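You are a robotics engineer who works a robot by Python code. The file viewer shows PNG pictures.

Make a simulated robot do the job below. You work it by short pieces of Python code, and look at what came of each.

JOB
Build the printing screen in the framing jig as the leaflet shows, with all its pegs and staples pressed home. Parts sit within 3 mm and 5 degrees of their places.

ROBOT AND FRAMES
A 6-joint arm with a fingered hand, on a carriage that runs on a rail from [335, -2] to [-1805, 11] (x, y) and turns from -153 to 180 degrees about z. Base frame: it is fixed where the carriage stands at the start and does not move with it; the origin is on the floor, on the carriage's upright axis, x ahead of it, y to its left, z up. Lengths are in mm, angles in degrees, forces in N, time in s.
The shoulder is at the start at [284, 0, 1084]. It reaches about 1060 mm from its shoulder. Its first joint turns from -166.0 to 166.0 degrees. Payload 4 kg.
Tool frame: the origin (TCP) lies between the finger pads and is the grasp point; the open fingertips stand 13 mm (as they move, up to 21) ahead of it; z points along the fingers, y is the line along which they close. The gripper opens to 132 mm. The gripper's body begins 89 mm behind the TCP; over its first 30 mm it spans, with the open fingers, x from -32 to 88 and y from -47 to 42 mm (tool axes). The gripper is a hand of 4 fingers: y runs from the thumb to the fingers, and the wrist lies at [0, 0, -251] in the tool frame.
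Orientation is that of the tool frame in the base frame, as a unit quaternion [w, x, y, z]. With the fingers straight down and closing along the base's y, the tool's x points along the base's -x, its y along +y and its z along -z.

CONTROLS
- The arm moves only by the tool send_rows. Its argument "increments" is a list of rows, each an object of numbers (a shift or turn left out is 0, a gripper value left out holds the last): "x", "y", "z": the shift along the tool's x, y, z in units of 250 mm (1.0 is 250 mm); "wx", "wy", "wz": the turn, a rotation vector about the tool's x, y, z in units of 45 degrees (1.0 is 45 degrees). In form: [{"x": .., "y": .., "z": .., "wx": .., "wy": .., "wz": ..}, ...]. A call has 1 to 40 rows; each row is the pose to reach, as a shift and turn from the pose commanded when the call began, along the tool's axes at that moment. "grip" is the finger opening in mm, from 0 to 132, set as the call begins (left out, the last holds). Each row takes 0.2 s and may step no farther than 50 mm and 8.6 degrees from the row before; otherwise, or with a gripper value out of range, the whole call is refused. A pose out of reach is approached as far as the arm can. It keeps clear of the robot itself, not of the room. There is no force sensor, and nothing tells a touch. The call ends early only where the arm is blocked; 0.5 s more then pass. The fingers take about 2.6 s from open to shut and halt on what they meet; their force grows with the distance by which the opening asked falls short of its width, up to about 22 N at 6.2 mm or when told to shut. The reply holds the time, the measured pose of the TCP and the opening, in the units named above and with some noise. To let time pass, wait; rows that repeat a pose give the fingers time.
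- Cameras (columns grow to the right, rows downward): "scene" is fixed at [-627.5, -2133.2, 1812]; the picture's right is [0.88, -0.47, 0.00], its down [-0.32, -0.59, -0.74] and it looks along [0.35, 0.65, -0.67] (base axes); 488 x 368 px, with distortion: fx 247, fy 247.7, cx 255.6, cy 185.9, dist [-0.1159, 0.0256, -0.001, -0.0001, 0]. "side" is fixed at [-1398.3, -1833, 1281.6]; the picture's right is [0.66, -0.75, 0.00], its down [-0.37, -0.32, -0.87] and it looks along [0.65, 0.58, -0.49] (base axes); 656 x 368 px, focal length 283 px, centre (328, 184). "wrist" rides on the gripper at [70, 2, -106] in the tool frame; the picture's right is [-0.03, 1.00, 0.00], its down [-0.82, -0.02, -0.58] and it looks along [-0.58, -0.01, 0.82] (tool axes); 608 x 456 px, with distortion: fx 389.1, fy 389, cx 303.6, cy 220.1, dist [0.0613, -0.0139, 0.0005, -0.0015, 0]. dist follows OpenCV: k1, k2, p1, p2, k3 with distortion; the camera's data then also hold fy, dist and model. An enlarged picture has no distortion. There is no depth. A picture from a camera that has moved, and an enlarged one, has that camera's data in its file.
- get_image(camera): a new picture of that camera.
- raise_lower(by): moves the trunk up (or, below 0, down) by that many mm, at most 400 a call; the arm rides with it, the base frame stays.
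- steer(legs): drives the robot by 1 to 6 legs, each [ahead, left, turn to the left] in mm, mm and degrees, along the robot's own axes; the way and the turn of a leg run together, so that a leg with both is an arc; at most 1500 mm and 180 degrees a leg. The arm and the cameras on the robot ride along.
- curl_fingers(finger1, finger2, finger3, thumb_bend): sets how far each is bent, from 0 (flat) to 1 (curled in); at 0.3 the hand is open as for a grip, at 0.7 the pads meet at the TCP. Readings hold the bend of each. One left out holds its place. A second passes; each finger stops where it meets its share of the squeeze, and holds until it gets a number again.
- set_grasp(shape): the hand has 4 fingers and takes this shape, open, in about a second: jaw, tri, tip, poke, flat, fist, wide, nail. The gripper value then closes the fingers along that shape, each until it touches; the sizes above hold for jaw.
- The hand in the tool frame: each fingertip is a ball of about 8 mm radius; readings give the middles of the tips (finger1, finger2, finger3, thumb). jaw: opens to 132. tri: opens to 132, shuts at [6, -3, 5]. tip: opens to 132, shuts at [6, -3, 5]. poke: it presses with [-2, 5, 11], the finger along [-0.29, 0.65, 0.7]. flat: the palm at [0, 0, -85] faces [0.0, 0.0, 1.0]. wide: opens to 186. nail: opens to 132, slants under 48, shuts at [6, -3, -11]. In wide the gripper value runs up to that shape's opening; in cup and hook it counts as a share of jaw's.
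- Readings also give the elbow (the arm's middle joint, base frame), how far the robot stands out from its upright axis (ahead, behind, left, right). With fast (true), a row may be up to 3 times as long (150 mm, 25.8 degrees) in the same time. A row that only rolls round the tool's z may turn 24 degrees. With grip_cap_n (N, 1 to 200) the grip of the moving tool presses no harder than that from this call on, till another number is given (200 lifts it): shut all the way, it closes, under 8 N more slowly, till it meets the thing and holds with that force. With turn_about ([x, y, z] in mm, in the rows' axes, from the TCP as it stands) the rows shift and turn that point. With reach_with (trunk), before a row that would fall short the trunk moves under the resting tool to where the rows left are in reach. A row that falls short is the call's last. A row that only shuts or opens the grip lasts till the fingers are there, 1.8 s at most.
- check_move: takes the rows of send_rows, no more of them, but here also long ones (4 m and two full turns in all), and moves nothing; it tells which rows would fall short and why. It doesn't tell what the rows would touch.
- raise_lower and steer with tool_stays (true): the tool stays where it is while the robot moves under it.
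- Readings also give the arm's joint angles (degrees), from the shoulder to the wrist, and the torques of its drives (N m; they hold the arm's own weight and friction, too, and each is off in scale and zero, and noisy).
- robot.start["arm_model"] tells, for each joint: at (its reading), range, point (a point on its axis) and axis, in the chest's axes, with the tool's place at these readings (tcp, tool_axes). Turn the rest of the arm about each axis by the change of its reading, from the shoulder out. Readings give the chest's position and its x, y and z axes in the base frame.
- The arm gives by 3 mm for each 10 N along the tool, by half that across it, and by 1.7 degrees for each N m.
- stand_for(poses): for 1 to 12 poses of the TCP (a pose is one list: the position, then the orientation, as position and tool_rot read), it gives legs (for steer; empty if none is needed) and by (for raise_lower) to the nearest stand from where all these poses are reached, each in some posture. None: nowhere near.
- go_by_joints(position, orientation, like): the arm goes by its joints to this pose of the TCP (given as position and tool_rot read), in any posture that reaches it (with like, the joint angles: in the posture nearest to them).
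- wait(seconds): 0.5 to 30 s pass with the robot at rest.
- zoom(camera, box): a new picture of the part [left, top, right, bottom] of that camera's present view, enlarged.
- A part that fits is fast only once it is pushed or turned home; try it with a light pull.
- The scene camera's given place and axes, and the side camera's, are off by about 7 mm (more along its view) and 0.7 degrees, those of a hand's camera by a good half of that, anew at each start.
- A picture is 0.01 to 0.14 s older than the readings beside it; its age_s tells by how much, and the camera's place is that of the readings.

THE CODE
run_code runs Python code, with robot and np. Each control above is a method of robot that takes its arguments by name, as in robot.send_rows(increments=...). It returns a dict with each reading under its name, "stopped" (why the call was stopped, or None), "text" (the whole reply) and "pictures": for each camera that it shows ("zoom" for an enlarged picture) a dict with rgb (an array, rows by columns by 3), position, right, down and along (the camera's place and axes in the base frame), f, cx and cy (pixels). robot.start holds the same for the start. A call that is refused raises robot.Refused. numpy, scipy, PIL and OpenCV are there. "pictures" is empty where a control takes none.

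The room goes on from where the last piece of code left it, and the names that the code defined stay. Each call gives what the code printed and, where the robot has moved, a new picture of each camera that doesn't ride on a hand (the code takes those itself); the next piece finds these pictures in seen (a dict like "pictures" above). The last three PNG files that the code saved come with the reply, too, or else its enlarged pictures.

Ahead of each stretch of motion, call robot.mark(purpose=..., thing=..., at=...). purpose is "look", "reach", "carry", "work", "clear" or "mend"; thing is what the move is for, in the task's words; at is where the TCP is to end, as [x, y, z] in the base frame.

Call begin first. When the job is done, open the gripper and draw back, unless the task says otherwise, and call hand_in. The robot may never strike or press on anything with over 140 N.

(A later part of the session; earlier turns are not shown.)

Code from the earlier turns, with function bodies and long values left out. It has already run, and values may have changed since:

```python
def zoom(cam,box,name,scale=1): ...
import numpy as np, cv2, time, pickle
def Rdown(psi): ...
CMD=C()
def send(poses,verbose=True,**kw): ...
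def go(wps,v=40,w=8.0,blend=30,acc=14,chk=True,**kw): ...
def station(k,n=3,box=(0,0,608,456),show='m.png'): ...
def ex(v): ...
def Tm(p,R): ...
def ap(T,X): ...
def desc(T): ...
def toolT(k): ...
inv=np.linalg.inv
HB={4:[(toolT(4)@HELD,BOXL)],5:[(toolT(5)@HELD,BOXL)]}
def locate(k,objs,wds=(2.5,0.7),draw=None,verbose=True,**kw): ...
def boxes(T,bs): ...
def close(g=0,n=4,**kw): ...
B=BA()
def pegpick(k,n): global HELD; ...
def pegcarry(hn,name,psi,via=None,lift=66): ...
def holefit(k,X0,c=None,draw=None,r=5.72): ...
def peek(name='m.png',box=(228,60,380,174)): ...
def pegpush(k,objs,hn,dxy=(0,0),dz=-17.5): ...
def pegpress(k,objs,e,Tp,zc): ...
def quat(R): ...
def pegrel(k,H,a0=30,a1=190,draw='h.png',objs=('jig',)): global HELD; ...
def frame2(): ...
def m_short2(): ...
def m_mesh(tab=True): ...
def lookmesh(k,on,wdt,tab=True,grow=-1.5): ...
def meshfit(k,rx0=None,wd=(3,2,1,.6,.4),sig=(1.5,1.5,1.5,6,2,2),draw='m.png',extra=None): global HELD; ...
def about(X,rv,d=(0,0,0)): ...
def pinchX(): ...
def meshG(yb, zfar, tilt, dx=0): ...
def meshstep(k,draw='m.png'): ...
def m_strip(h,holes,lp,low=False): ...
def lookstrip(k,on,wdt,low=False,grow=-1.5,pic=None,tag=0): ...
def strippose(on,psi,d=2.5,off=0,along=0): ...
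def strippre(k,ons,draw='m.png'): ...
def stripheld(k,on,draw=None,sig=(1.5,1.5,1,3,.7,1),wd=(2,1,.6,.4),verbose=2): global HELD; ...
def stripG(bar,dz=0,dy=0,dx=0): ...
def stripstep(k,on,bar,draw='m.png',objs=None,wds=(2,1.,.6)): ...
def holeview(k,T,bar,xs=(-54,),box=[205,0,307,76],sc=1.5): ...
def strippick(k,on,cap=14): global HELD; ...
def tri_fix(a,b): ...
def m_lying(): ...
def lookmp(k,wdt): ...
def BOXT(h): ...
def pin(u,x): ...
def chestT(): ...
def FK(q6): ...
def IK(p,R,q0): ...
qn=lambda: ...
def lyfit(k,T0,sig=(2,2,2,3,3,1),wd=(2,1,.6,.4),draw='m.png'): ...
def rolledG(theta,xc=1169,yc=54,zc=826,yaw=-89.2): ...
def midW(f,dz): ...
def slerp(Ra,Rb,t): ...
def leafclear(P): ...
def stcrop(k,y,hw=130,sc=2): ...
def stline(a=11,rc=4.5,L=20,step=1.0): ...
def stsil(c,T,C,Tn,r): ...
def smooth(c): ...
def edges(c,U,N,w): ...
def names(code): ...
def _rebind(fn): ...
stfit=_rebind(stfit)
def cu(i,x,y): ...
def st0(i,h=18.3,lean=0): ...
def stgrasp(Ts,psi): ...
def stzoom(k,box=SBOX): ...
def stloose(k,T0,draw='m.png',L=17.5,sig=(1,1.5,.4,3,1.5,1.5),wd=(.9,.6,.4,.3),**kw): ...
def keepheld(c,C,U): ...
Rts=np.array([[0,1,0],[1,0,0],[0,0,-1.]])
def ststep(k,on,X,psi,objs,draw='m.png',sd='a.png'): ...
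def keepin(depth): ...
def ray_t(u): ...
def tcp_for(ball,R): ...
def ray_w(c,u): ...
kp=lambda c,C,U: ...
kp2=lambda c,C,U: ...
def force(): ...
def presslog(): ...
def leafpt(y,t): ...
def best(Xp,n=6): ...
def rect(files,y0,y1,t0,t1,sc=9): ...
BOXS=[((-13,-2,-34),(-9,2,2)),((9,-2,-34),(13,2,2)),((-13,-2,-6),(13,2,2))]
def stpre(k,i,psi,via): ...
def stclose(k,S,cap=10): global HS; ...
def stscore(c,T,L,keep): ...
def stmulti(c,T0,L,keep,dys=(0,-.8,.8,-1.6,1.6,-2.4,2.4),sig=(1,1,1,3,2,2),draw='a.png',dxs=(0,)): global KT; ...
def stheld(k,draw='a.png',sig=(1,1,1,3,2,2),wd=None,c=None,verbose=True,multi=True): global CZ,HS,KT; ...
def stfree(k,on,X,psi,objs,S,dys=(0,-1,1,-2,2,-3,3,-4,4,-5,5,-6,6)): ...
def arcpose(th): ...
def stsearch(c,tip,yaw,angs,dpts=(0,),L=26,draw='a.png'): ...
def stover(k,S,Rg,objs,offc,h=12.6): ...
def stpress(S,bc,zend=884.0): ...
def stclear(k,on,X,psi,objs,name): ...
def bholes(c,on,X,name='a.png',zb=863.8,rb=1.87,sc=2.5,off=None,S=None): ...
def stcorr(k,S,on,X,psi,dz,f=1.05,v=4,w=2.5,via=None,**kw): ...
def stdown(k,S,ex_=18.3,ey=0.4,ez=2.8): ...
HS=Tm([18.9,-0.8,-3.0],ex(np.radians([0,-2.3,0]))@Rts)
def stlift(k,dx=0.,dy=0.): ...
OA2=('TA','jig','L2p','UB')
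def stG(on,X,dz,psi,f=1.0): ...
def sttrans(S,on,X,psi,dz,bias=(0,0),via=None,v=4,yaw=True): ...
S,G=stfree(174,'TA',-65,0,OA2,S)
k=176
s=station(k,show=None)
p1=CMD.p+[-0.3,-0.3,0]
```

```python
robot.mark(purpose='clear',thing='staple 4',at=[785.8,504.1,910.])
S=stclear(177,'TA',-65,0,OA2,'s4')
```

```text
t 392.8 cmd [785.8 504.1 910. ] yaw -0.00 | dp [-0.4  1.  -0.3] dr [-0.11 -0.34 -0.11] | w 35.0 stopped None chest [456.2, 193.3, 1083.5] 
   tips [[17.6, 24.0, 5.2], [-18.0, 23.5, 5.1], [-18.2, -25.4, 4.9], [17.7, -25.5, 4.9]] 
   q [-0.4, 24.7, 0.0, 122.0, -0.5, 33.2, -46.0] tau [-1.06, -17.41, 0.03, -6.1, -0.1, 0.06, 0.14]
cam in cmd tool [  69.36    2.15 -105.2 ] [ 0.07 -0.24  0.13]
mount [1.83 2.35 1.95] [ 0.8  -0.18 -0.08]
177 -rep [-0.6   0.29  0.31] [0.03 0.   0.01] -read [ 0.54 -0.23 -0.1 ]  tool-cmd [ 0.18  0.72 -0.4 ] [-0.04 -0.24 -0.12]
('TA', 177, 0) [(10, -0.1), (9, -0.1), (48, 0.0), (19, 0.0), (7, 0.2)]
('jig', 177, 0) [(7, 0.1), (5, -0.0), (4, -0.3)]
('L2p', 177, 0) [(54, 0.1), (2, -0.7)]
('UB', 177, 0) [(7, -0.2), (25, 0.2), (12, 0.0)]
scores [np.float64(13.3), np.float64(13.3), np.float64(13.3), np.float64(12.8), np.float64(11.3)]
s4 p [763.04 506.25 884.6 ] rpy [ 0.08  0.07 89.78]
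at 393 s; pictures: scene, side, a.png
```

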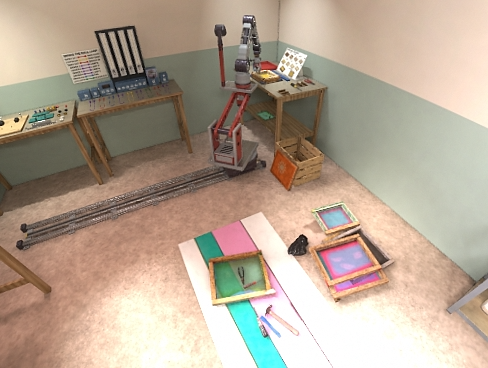

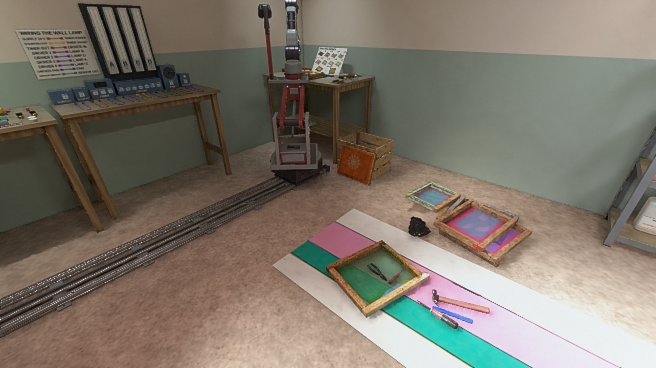

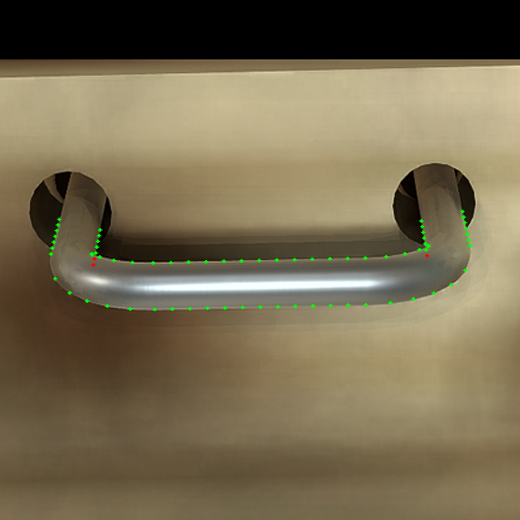

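```python
robot.mark(purpose='reach',thing='staple 5',at=[1063.0,400.5,851.])
p0=CMD.p.copy();R0=CMD.R.copy()
S=stpre(178,4,-90.4,via=lambda pg,Rg:[(p0+[25,-9,10],slerp(R0,Rg,0.08)),(np.r_[pg[0]-22,pg[1]+8,918.],slerp(R0,Rg,0.95))])
```

```text
t 396.2 cmd [1062.7  400.9  871.7] yaw -90.40 | dp [ 0.4  2.4 -0.8] dr [-0.   -0.49 -0.25] | w 36.7 stopped None chest [456.2, 193.3, 1083.5] 
   tips [[18.2, 26.5, 4.8], [-17.9, 25.7, 4.5], [-17.7, -26.2, 3.8], [18.1, -25.8, 5.3]] 
   q [24.1, 46.6, 0.0, 85.7, -0.2, 47.2, 19.9] tau [-1.25, -27.26, -0.05, -7.23, -0.09, 0.01, 0.06]
cam in cmd tool [  70.12    1.52 -105.37] [-0.57  0.09  0.27]
mount [1.83 2.35 1.95] [ 0.8  -0.18 -0.08]
178 -rep [0.54 0.92 0.84] [-0.   -0.01 -0.01] -read [ 0.88 -0.9   0.73]  tool-cmd [ 1.3   1.51 -0.1 ] [ 0.08 -0.58 -0.28]
('holder', 178, 0) [(56, 0.1), (55, -0.0), (13, -0.1)]
('jig', 178, 0) [(5, 0.0), (9, -0.3)]
p [1063.18  419.05  854.93] rpy [-1.93  0.14 -0.41] shape [11.    5.    1.27] n 97 med 0.024 sd [0.02 0.06 0.14 0.26 0.12 0.08]
in tool p [16.62 -1.17 16.71] rpy [177.99  -0.72  89.74]
at 396 s; pictures: scene, side, a.png, m.png
```

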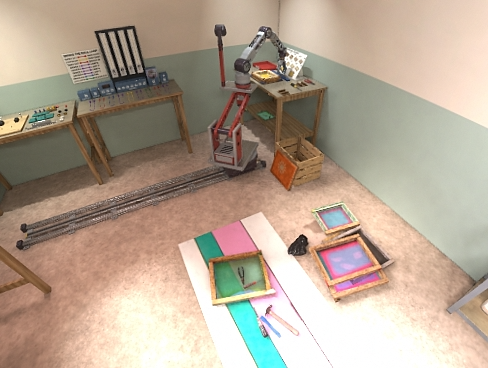

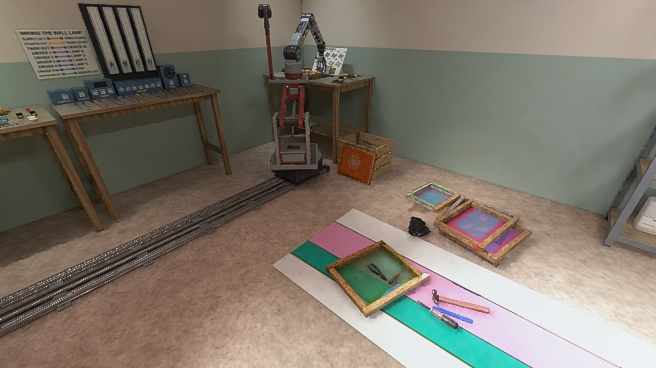

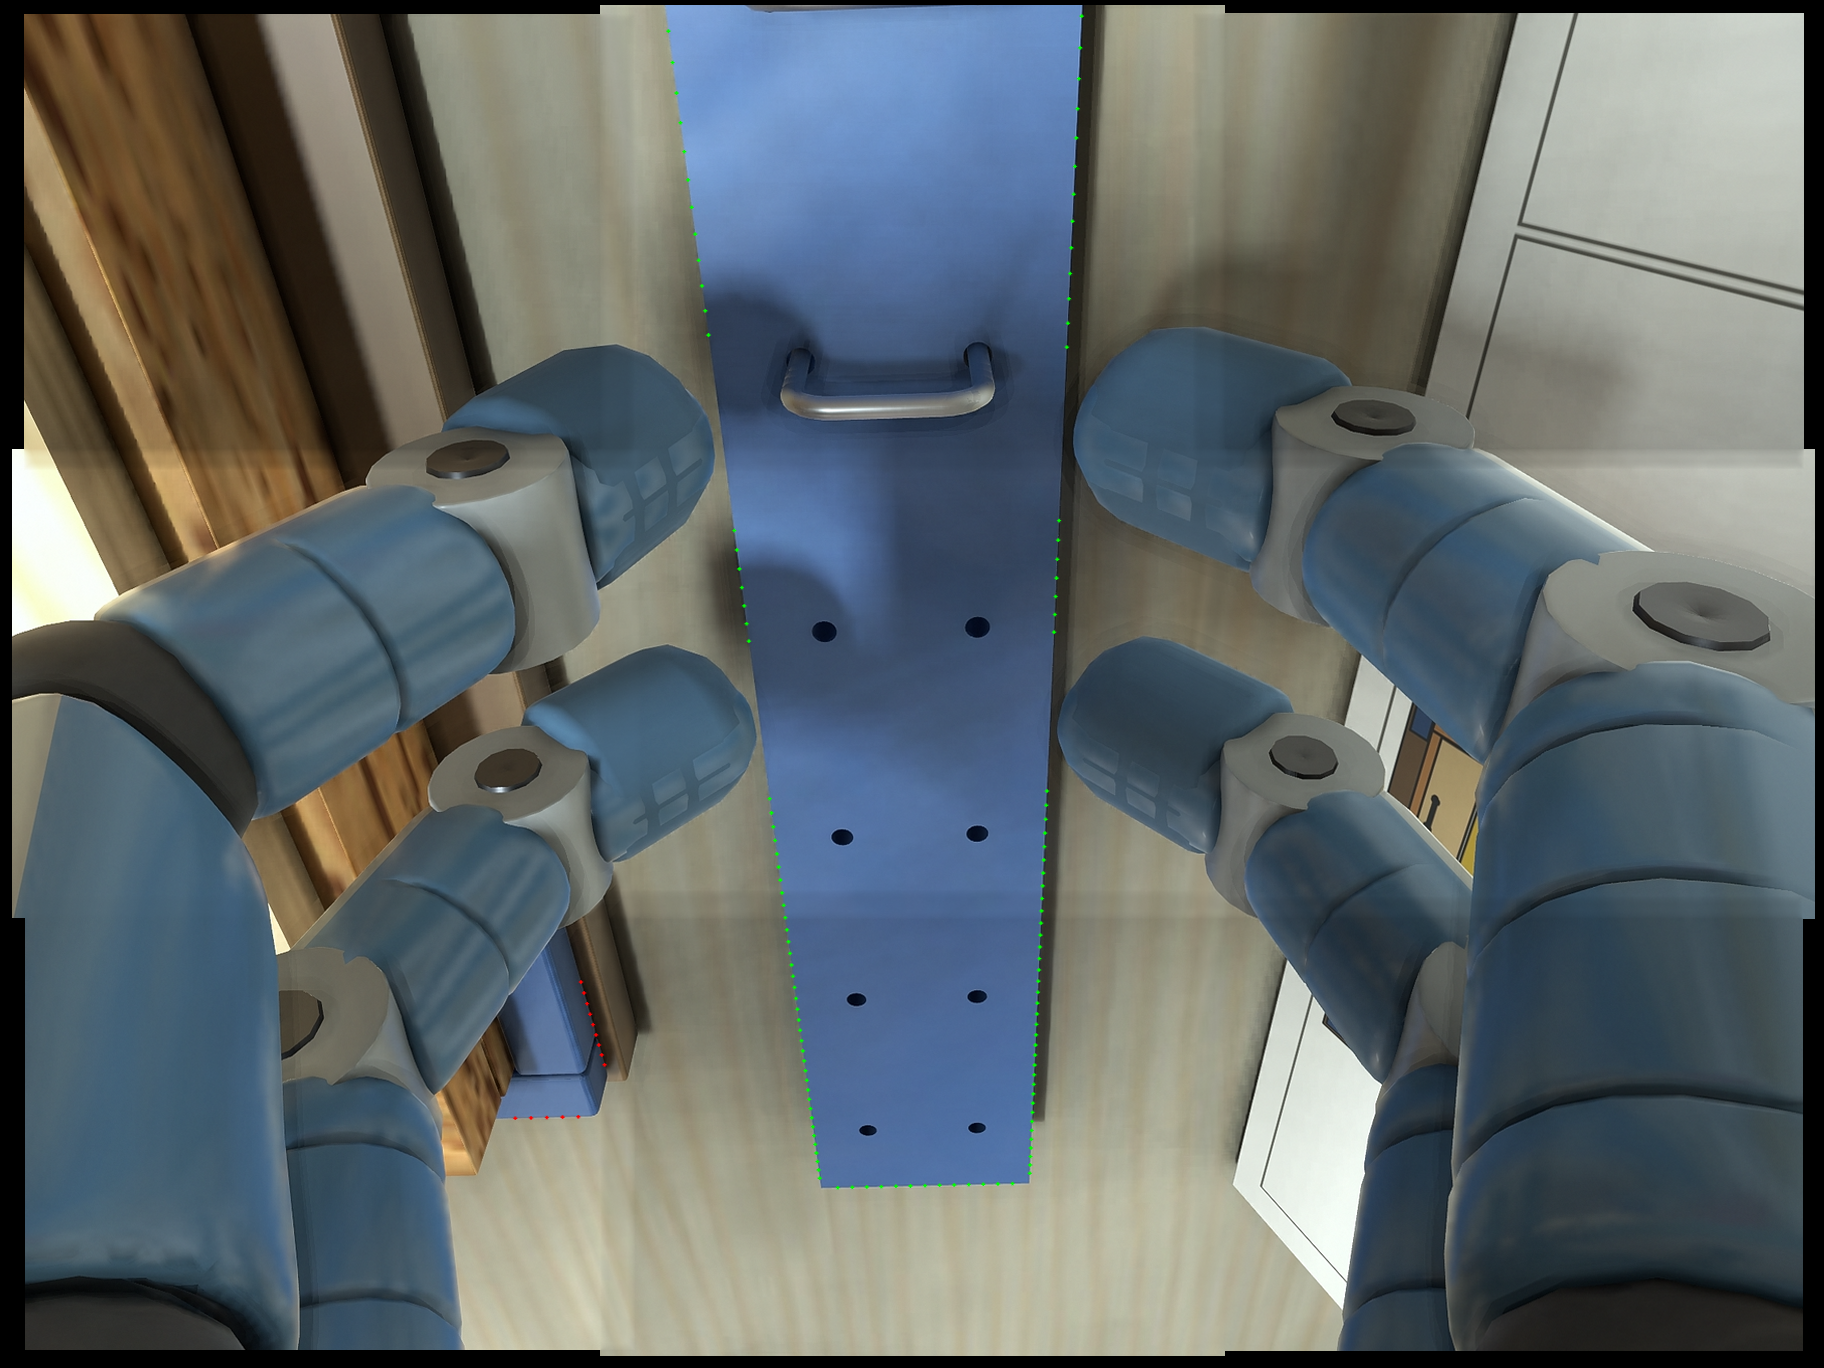

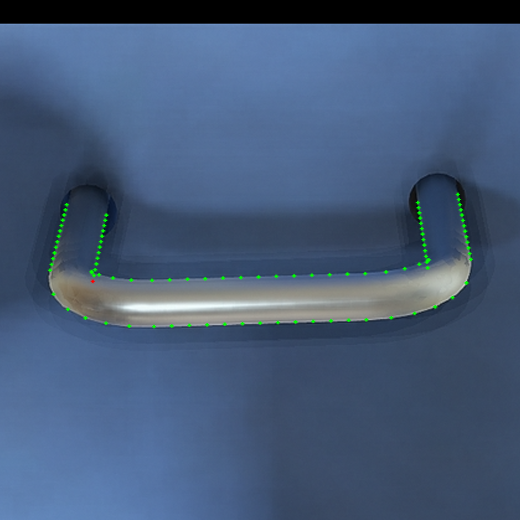

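```python
S=stdown(179,S,ex_=17.85,ey=-0.5,ez=2.8)
e=ap(inv(toolT(179))@S,[0,0,-8])
if 18.0<e[0]<18.5 and abs(e[1])<1.2:
    S=stclose(180,S,cap=5)
```

```text
t 397.5 cmd [1061.9  399.4  852.2] yaw -90.40 | dp [ 0.6 -0.1 -1.1] dr [ 0.08 -0.57 -0.25] | w 36.7 stopped None chest [456.3, 193.3, 1083.5] 
   tips [[18.2, 26.5, 4.8], [-17.9, 25.7, 4.5], [-17.7, -26.2, 3.8], [18.1, -25.8, 5.3]] 
   q [24.4, 48.1, 0.0, 86.4, -0.2, 44.9, 19.5] tau [-1.07, -27.16, 0.24, -7.23, -0.05, 0.12, 0.08]
cam in cmd tool [  67.43    1.32 -105.78] [-0.66  0.02  0.17]
p [1063.13  419.18  854.8 ] rpy [-1.78  0.07 -0.35] shape [11.    5.    1.27] n 98 med 0.022 sd [0.02 0.05 0.12 0.24 0.11 0.08]
in tool p [20.82 -0.53 -3.06] rpy [178.16  -0.74  89.76]
leg at pads [20.56 -0.63  4.94]
at 397 s; pictures: scene, side, m.png
```

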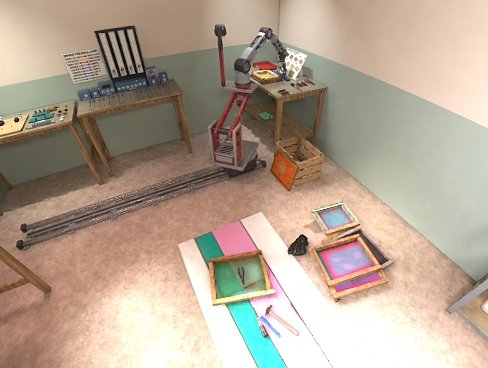

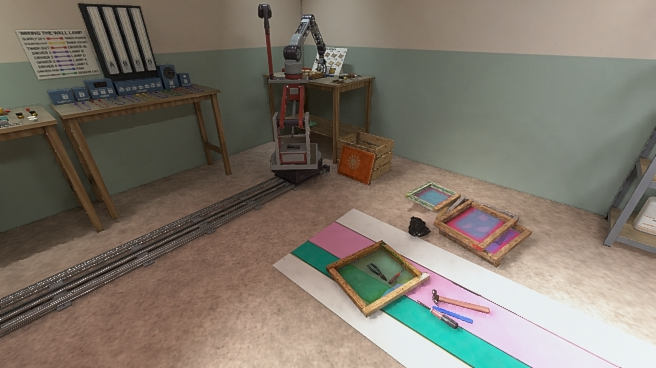

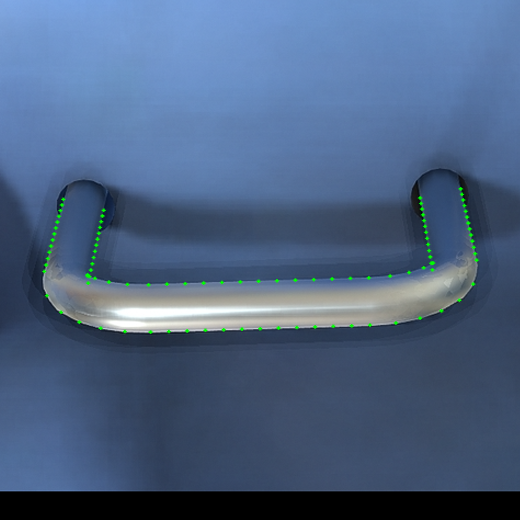

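```python
def nudge(d,n=3):
    p0=CMD.p.copy();R0=CMD.R.copy();d=np.array(d,float)
    return send([(p0+d*(i+1)/n,R0) for i in range(n)])
def stcheck(k,S):
    s=station(k,show=None);B.add_station(k,s)
    locate(k,('holder',),draw=None,verbose=False)
    S=stloose(k,S,sig=(.3,.5,.3,2,1,1),draw='m.png');e=ap(inv(toolT(k))@S,[0,0,-8]);print('leg at pads',e.round(2));return S,e
r=nudge(CMD.R@np.array([1.9,-0.3,0]),3)
S,e=stcheck(180,S)
if 18.0<e[0]<18.5 and abs(e[1])<1.2:
    S=stclose(181,S,cap=5)
```

```text
t 398.5 cmd [1061.6  401.3  852.2] yaw -90.40 | dp [0.3 0.2 0.3] dr [ 0.08 -0.57 -0.25] | w 36.7 stopped None chest [456.2, 193.3, 1083.6] 
   tips [[18.2, 26.5, 4.8], [-17.9, 25.7, 4.5], [-17.7, -26.2, 3.8], [18.1, -25.8, 5.3]] 
   q [24.1, 48.1, 0.0, 86.4, -0.2, 45.0, 19.8] tau [-0.56, -27.17, 0.23, -7.12, 0.04, 0.03, 0.04]
cam in cmd tool [  68.42    0.7  -105.78] [-0.57  0.1   0.25]
p [1063.14  418.96  854.82] rpy [-1.75  0.05 -0.37] shape [11.    5.    1.27] n 97 med 0.02 sd [0.02 0.05 0.11 0.25 0.11 0.08]
in tool p [18.12  0.4  -2.68] rpy [178.15  -0.64  89.74]
leg at pads [17.86  0.31  5.32]
at 398 s; pictures: scene, side, m.png
```

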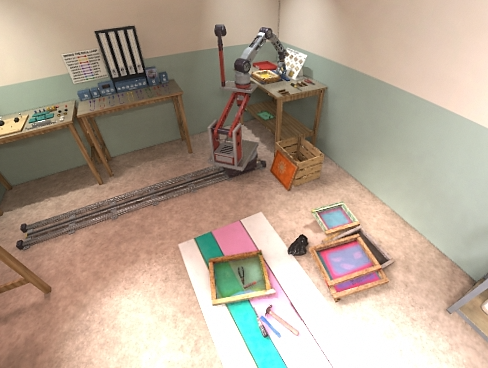

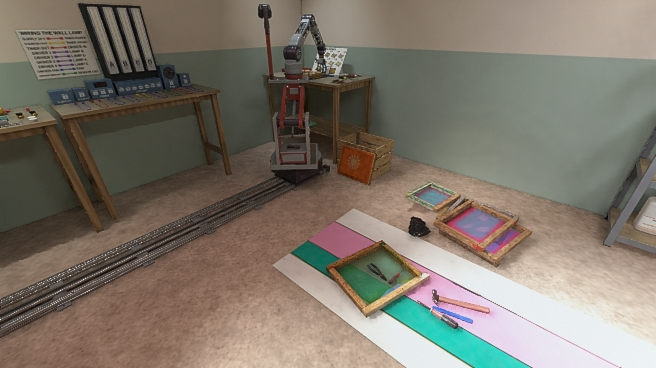

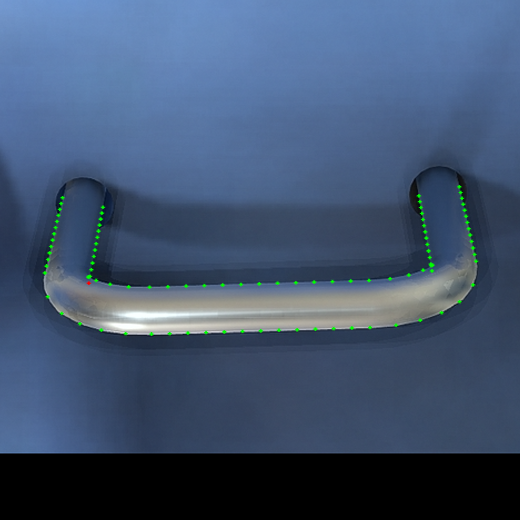

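```python
r=nudge(CMD.R@np.array([-0.55,0,0.2]),2)
S,e=stcheck(181,S)
if 18.0<e[0]<18.5 and abs(e[1])<1.2:
    S=stclose(182,S,cap=5)
```

```text
t 399.1 cmd [1061.6  400.7  852. ] yaw -90.40 | dp [0.8 0.8 1.3] dr [ 0.08 -0.57 -0.25] | w 36.7 stopped None chest [456.2, 193.3, 1083.6] 
   tips [[18.2, 26.5, 4.8], [-17.9, 25.7, 4.5], [-17.7, -26.2, 3.8], [18.1, -25.8, 5.3]] 
   q [24.2, 47.9, 0.0, 86.4, -0.2, 45.1, 19.8] tau [-0.78, -26.97, 0.18, -7.22, 0.01, 0.1, 0.07]
cam in cmd tool [  69.98    1.59 -107.78] [-0.55  0.03  0.19]
p [1063.16  419.33  854.79] rpy [-1.85  0.12 -0.34] shape [11.    5.    1.27] n 97 med 0.018 sd [0.02 0.05 0.12 0.25 0.11 0.08]
in tool p [18.09  0.32 -1.46] rpy [178.1   -0.68  89.74]
leg at pads [17.82  0.22  6.54]
at 399 s; pictures: scene, side, m.png
```

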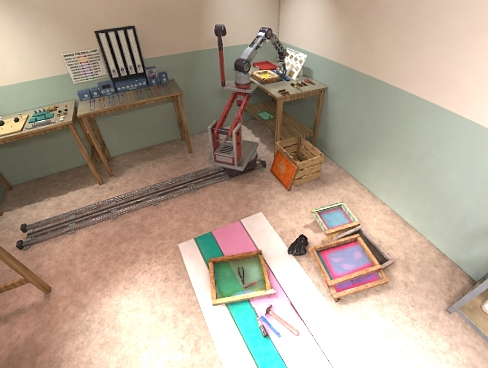

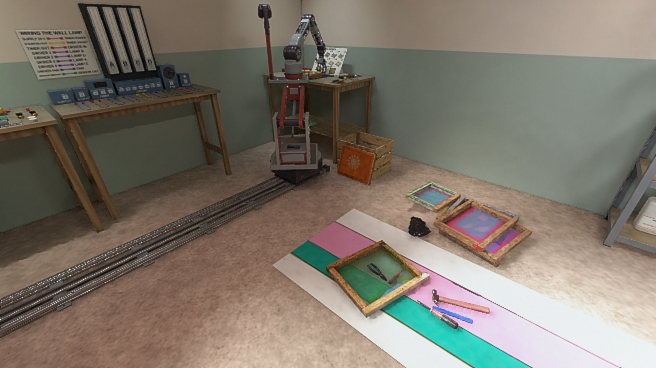

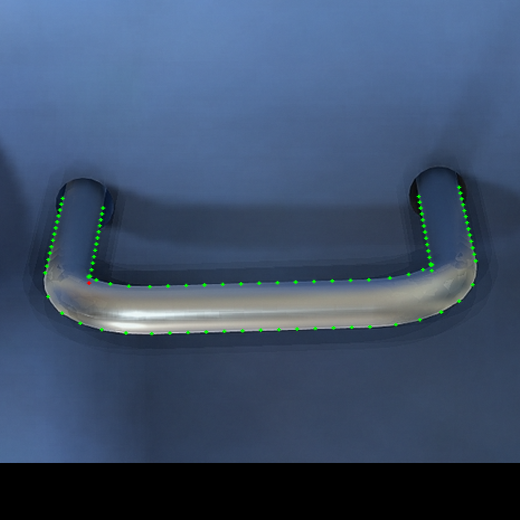

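```python
r=nudge(CMD.R@np.array([-0.45,0,0.7]),2)
S,e=stcheck(182,S)
if 18.0<e[0]<18.55 and abs(e[1])<1.3:
    S=stclose(183,S,cap=5)
```

```text
t 399.8 cmd [1061.6  400.3  851.3] yaw -90.40 | dp [0.2 1.  0.4] dr [ 0.08 -0.57 -0.25] | w 36.7 stopped None chest [456.3, 193.3, 1083.5] 
   tips [[18.2, 26.5, 4.8], [-17.9, 25.7, 4.5], [-17.7, -26.2, 3.8], [18.1, -25.8, 5.3]] 
   q [24.2, 48.1, 0.0, 86.5, -0.2, 44.8, 19.7] tau [-1.14, -27.02, 0.12, -7.56, -0.01, 0.09, 0.06]
cam in cmd tool [  68.33    1.61 -106.58] [-0.66  0.07  0.21]
p [1063.12  419.05  854.83] rpy [-1.75 -0.01 -0.34] shape [11.    5.    1.27] n 98 med 0.02 sd [0.02 0.05 0.12 0.25 0.11 0.08]
in tool p [18.95  0.68 -3.58] rpy [178.15  -0.64  89.74]
leg at pads [18.69  0.59  4.41]
at 400 s; pictures: scene, side, m.png
```

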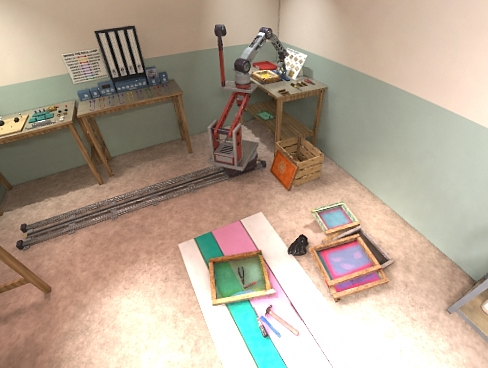

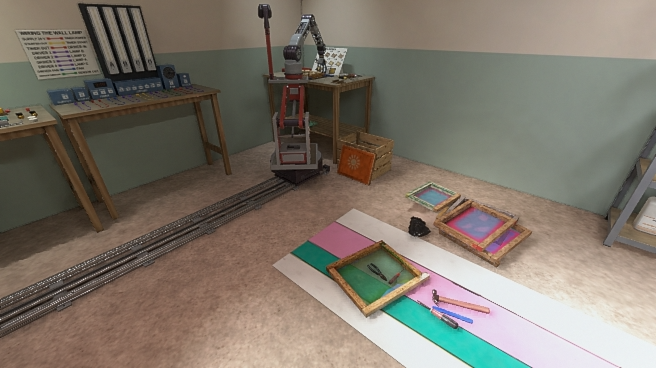

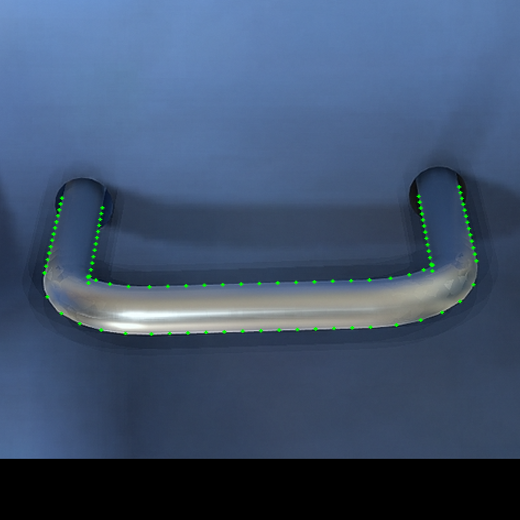

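```python
def stclose2(k,S,d,cap=5,n=5):
    global HS
    p1=CMD.p+CMD.R@np.array(d,float);R1=CMD.R.copy()
    r=send([(p1,R1)]*n,grip=0,grip_cap_n=cap)
    s=station(k,show=None);B.add_station(k,s)
    locate(k,('holder',),draw=None,verbose=False)
    HS=inv(toolT(k))@S;print('if unmoved',desc(HS),ap(HS,[0,0,-8]).round(2))
    globals()['KT']=S;c=stzoom(k)
    S,sh=stfit([(c,None)],S,L=17.5,sig=(.7,1,.15,3,2,2),wd=(1,.7,.5,.4,.3),keep=keepheld,draw='m.png',verbose=False);HS=inv(toolT(k))@S
    print('held',desc(HS),'leg at pads',ap(HS,[0,0,-8]).round(2));return S
S=stclose2(183,S,[0.5,0,0],n=7)
```

```text
t 402.1 cmd [1061.6  400.8  851.3] yaw -90.40 | dp [-0.1  1.6  0.8] dr [ 0.08 -0.57 -0.25] | w 11.3 stopped None chest [456.2, 193.3, 1083.5] 
   tips [[18.0, 19.0, 4.3], [-18.3, 8.3, 5.1], [-17.6, -4.4, 5.2], [17.6, -17.3, 5.4]] 
   q [24.1, 48.0, 0.0, 86.5, -0.2, 44.9, 19.8] tau [-0.73, -26.67, 0.22, -7.19, -0.01, 0.08, 0.08]
cam in cmd tool [  69.33    1.8  -107.98] [-0.72  0.14  0.23]
if unmoved p [17.69  1.07 -2.44] rpy [178.11  -0.69  89.73] [17.42  0.97  5.55]
held p [17.98  0.83 -2.39] rpy [172.21  -0.55  90.27] leg at pads [16.9   0.75  5.53]
at 402 s; pictures: scene, side, m.png
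```

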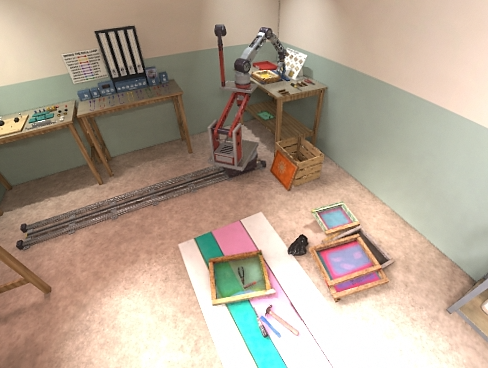

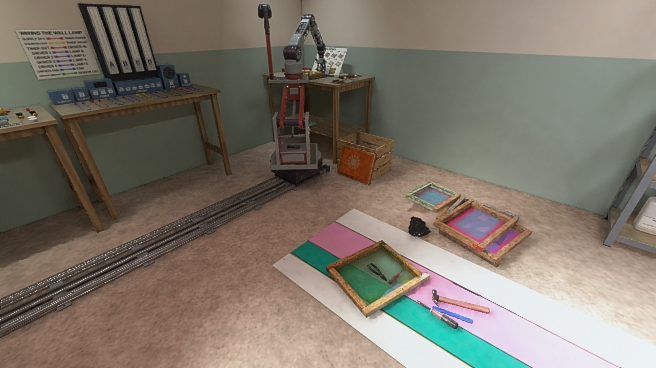

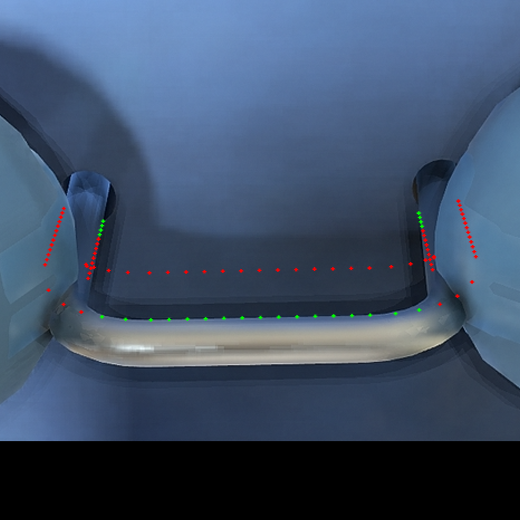

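```python
robot.mark(purpose='mend',thing='staple 5',at=[float(v) for v in CMD.p])
r=close(31,n=1)
k=184;s=station(k,show=None);B.add_station(k,s)
locate(k,('holder',),draw=None,verbose=False)
S0=st0(4,h=18.0,lean=0)
S=stloose(k,S0,sig=(.5,1.5,.4,4,1,1),wd=(1.2,.9,.6,.4,.3));print('leg at pads',ap(inv(toolT(k))@S,[0,0,-8]).round(2))
```

```text
t 403.8 cmd [1061.6  400.8  851.3] yaw -90.40 | dp [-0.1  1.6  0.8] dr [ 0.08 -0.57 -0.25] | w 29.9 stopped None chest [456.2, 193.3, 1083.5] 
   tips [[17.9, 24.2, 4.8], [-17.9, 22.9, 5.9], [-17.8, -23.6, 6.5], [17.9, -23.7, 5.7]] 
   q [24.1, 48.0, 0.0, 86.5, -0.2, 44.9, 19.8] tau [-1.03, -27.11, 0.0, -7.32, 0.0, 0.06, 0.07]
cam in cmd tool [  69.33    1.8  -107.98] [-0.72  0.13  0.23]
p [1062.87  416.83  854.91] rpy [ 1.99 -0.1  -0.14] shape [11.    5.    1.27] n 98 med 0.012 sd [0.02 0.06 0.12 0.3  0.11 0.08]
in tool p [15.46  0.84 -2.53] rpy [-178.13   -0.6    89.53]
leg at pads [15.72  0.76  5.46]
at 404 s; pictures: scene, side, m.png
```

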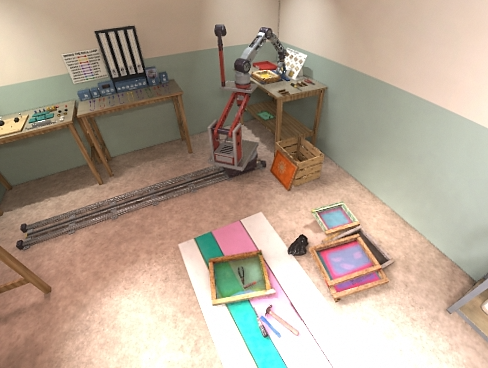

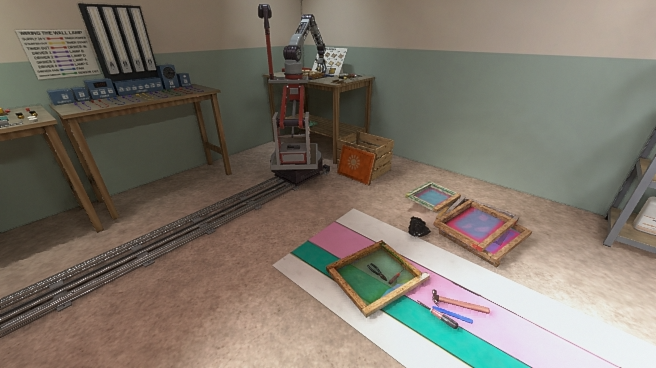

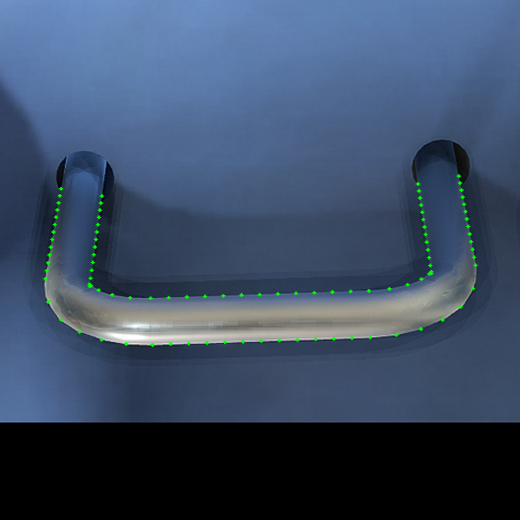

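```python
r=nudge(CMD.R@np.array([-1.65,0.2,0.3]),3)
S,e=stcheck(185,S)
if 17.5<e[0]<18.15 and abs(e[1])<1.3:
    robot.mark(purpose='reach',thing='staple 5',at=[float(v) for v in CMD.p])
    S=stclose2(186,S,[0,0,0])
```

```text
t 404.9 cmd [1061.8  399.1  851. ] yaw -90.40 | dp [-0.3  0.7  1.8] dr [ 0.08 -0.57 -0.25] | w 29.8 stopped None chest [456.2, 193.2, 1083.6] 
   tips [[17.9, 24.2, 4.8], [-17.9, 22.9, 5.9], [-17.8, -23.6, 6.5], [17.9, -23.7, 5.7]] 
   q [24.3, 47.9, 0.0, 86.7, -0.2, 44.8, 19.6] tau [-0.62, -27.37, 0.27, -6.65, 0.02, -0.02, 0.05]
cam in cmd tool [  69.77    0.41 -107.18] [-0.7   0.06  0.14]
p [1062.87  417.15  854.85] rpy [ 1.89 -0.06 -0.14] shape [11.    5.    1.27] n 98 med 0.016 sd [0.02 0.06 0.11 0.28 0.11 0.08]
in tool p [17.65  0.87 -2.47] rpy [-178.17   -0.64   89.54]
leg at pads [17.91  0.77  5.53]
t 406.8 cmd [1061.8  399.1  851. ] yaw -90.40 | dp [-0.4  0.7  1.7] dr [ 0.08 -0.57 -0.25] | w 13.5 stopped None chest [456.2, 193.3, 1083.5] 
   tips [[17.7, 18.8, 4.9], [-18.6, 6.8, 4.0], [-18.4, -5.2, 5.2], [17.4, -16.4, 5.2]] 
   q [24.3, 47.9, 0.0, 86.7, -0.2, 44.8, 19.6] tau [-0.67, -26.92, 0.01, -7.29, 0.01, 0.07, 0.08]
cam in cmd tool [  69.77    0.51 -106.98] [-0.69  0.05  0.15]
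if unmoved p [17.67  0.85 -2.52] rpy [-178.16   -0.63   89.53] [17.92  0.76  5.48]
held p [17.2   1.28 -2.41] rpy [-177.07   -1.88   89.89] leg at pads [17.6   1.02  5.58]
at 407 s; pictures: scene, side, m.png
```

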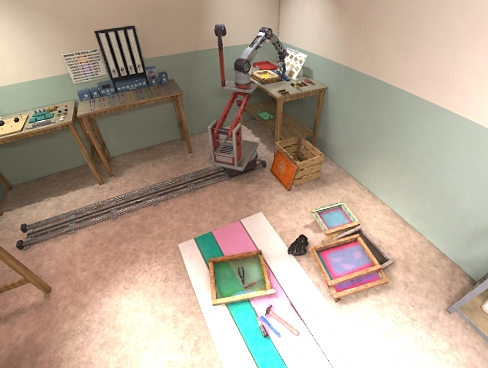

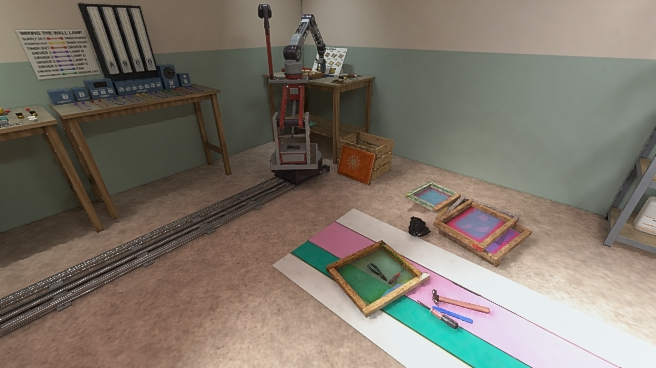

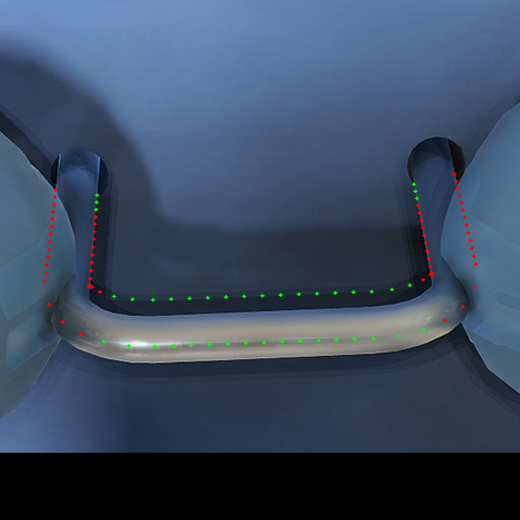

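```python
HS=Tm([16.6,1.2,-2.5],ex(np.radians([0,3.0,0]))@Rts)
print(desc(HS))
robot.mark(purpose='carry',thing='staple 5',at=[992.,504.,905.])
stlift(187,0.2,-0.4)
```

```text
p [16.6  1.2 -2.5] rpy [-177.    0.   90.]
t 408.6 cmd [1062.   398.7  909. ] yaw -90.40 | dp [-1.1  0.4 -0.1] dr [ 0.08 -0.57 -0.25] | w 13.1 stopped None chest [456.2, 193.3, 1083.6] 
   tips [[17.1, 21.0, 4.8], [-17.6, 7.2, 4.7], [-18.4, -5.2, 5.2], [17.4, -16.4, 5.2]] 
   q [24.3, 43.3, 0.0, 85.7, -0.2, 50.4, 19.5] tau [-0.98, -25.65, -0.03, -8.08, 0.02, 0.16, 0.07]
cam in cmd tool [  68.17    1.12 -106.38] [-0.72  0.08  0.1 ]
scores [np.float64(13.9), np.float64(13.9), np.float64(13.9), np.float64(10.5), np.float64(10.2), np.float64(10.1), np.float64(9.3)]
held p [16.77  1.29 -3.07] rpy [-176.6    -1.53   89.11] tips [18.73  0.37 30.16] pads [17.24  1.07  4.91]
leg at pads [17.24  1.07  4.91]
at 409 s; pictures: scene, side, a.png
```

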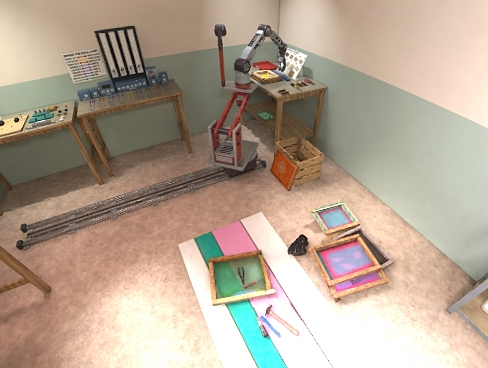

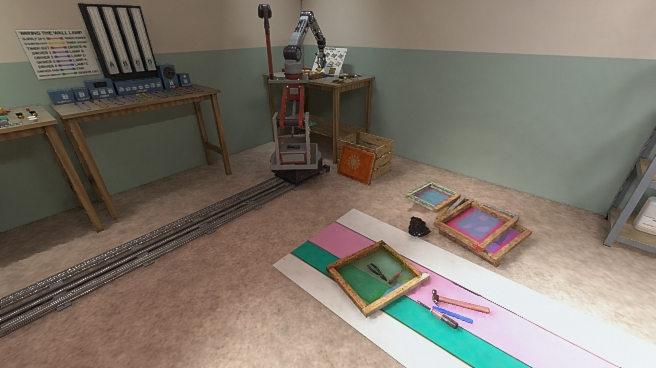

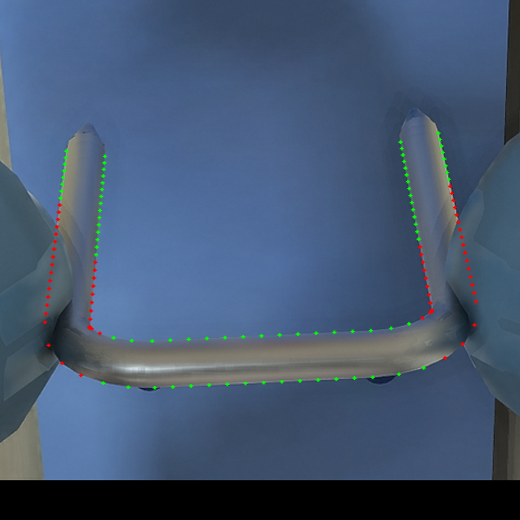

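```python
G=stG('TB3',65,5,0);Tt=G@inv(HS);print(desc(G),desc(Tt))
pt,Rt=Tt[:3,3],Tt[:3,:3]
p0=CMD.p.copy();R0=CMD.R.copy()
wps=[(p0+[-8,12,15],slerp(R0,Rt,0.12)),(pt+[5,-7,17],slerp(R0,Rt,0.97)),(pt+[0,0,9],Rt),(pt,Rt)]
r=go(wps,v=25,w=7.5,blend=9,acc=8)
OB2=('TB3','holder','jig','L1p','UB')
S,G=ststep(188,'TB3',65,0,OB2,sd=None)
c=stzoom(188,[258,84,348,126]);bholes(c,'TB3',65,name='a.png',S=S,sc=2.2)
```

```text
p [974.37 503.95 911.44] rpy [ 0.    0.   89.71] p [991.26 502.39 909.32] rpy [178.41   3.37 178.81]
t 412.0 cmd [991.3 502.4 909.3] yaw -1.09 | dp [ 0.8  0.9 -0.6] dr [-0.05 -0.27 -0.47] | w 13.1 stopped None chest [456.2, 193.3, 1083.6] 
   tips [[17.1, 21.0, 4.8], [-17.6, 7.2, 4.7], [-18.4, -5.2, 5.2], [17.4, -16.4, 5.2]] 
   q [12.9, 39.4, 0.0, 93.5, -0.9, 43.3, -57.6] tau [-0.99, -24.23, 0.01, -6.96, 0.03, -0.07, 0.13]
cam in cmd tool [  68.83    2.7  -106.48] [ 0.02 -0.19  0.41]
scores [np.float64(13.8), np.float64(13.8), np.float64(10.5), np.float64(10.5), np.float64(10.1), np.float64(9.7), np.float64(9.6)]
mount [1.83 2.34 1.95] [ 0.8  -0.19 -0.08]
188 -rep [-0.02 -0.42 -0.26] [-0.04  0.01  0.03] -read [ 0.31 -0.71  0.94]  tool-cmd [1.15 0.19 0.32] [-0.03 -0.17 -0.38]
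('TB3', 188, 0) [(14, 0.1), (19, 0.1), (26, 0.1), (45, -0.1), (12, 0.0)]
('holder', 188, 0) [(10, -0.1), (13, -0.0), (27, -0.1)]
('jig', 188, 0) [(9, 0.0), (30, 0.2)]
('L1p', 188, 0) [(25, 0.3)]
('UB', 188, 0) [(12, -0.1)]
scores [np.float64(13.8), np.float64(13.8), np.float64(10.5), np.float64(10.5), np.float64(10.2), np.float64(10.1), np.float64(9.5)]
held p [16.71  1.33 -3.04] rpy [-176.58   -1.61   89.07] tips [18.69  0.36 30.18] pads [17.19  1.1   4.94]
tips off [1.25 0.27 5.27] deg [-0.11 -0.14 -0.34]
at 412 s; pictures: scene, side, m.png, a.png
```

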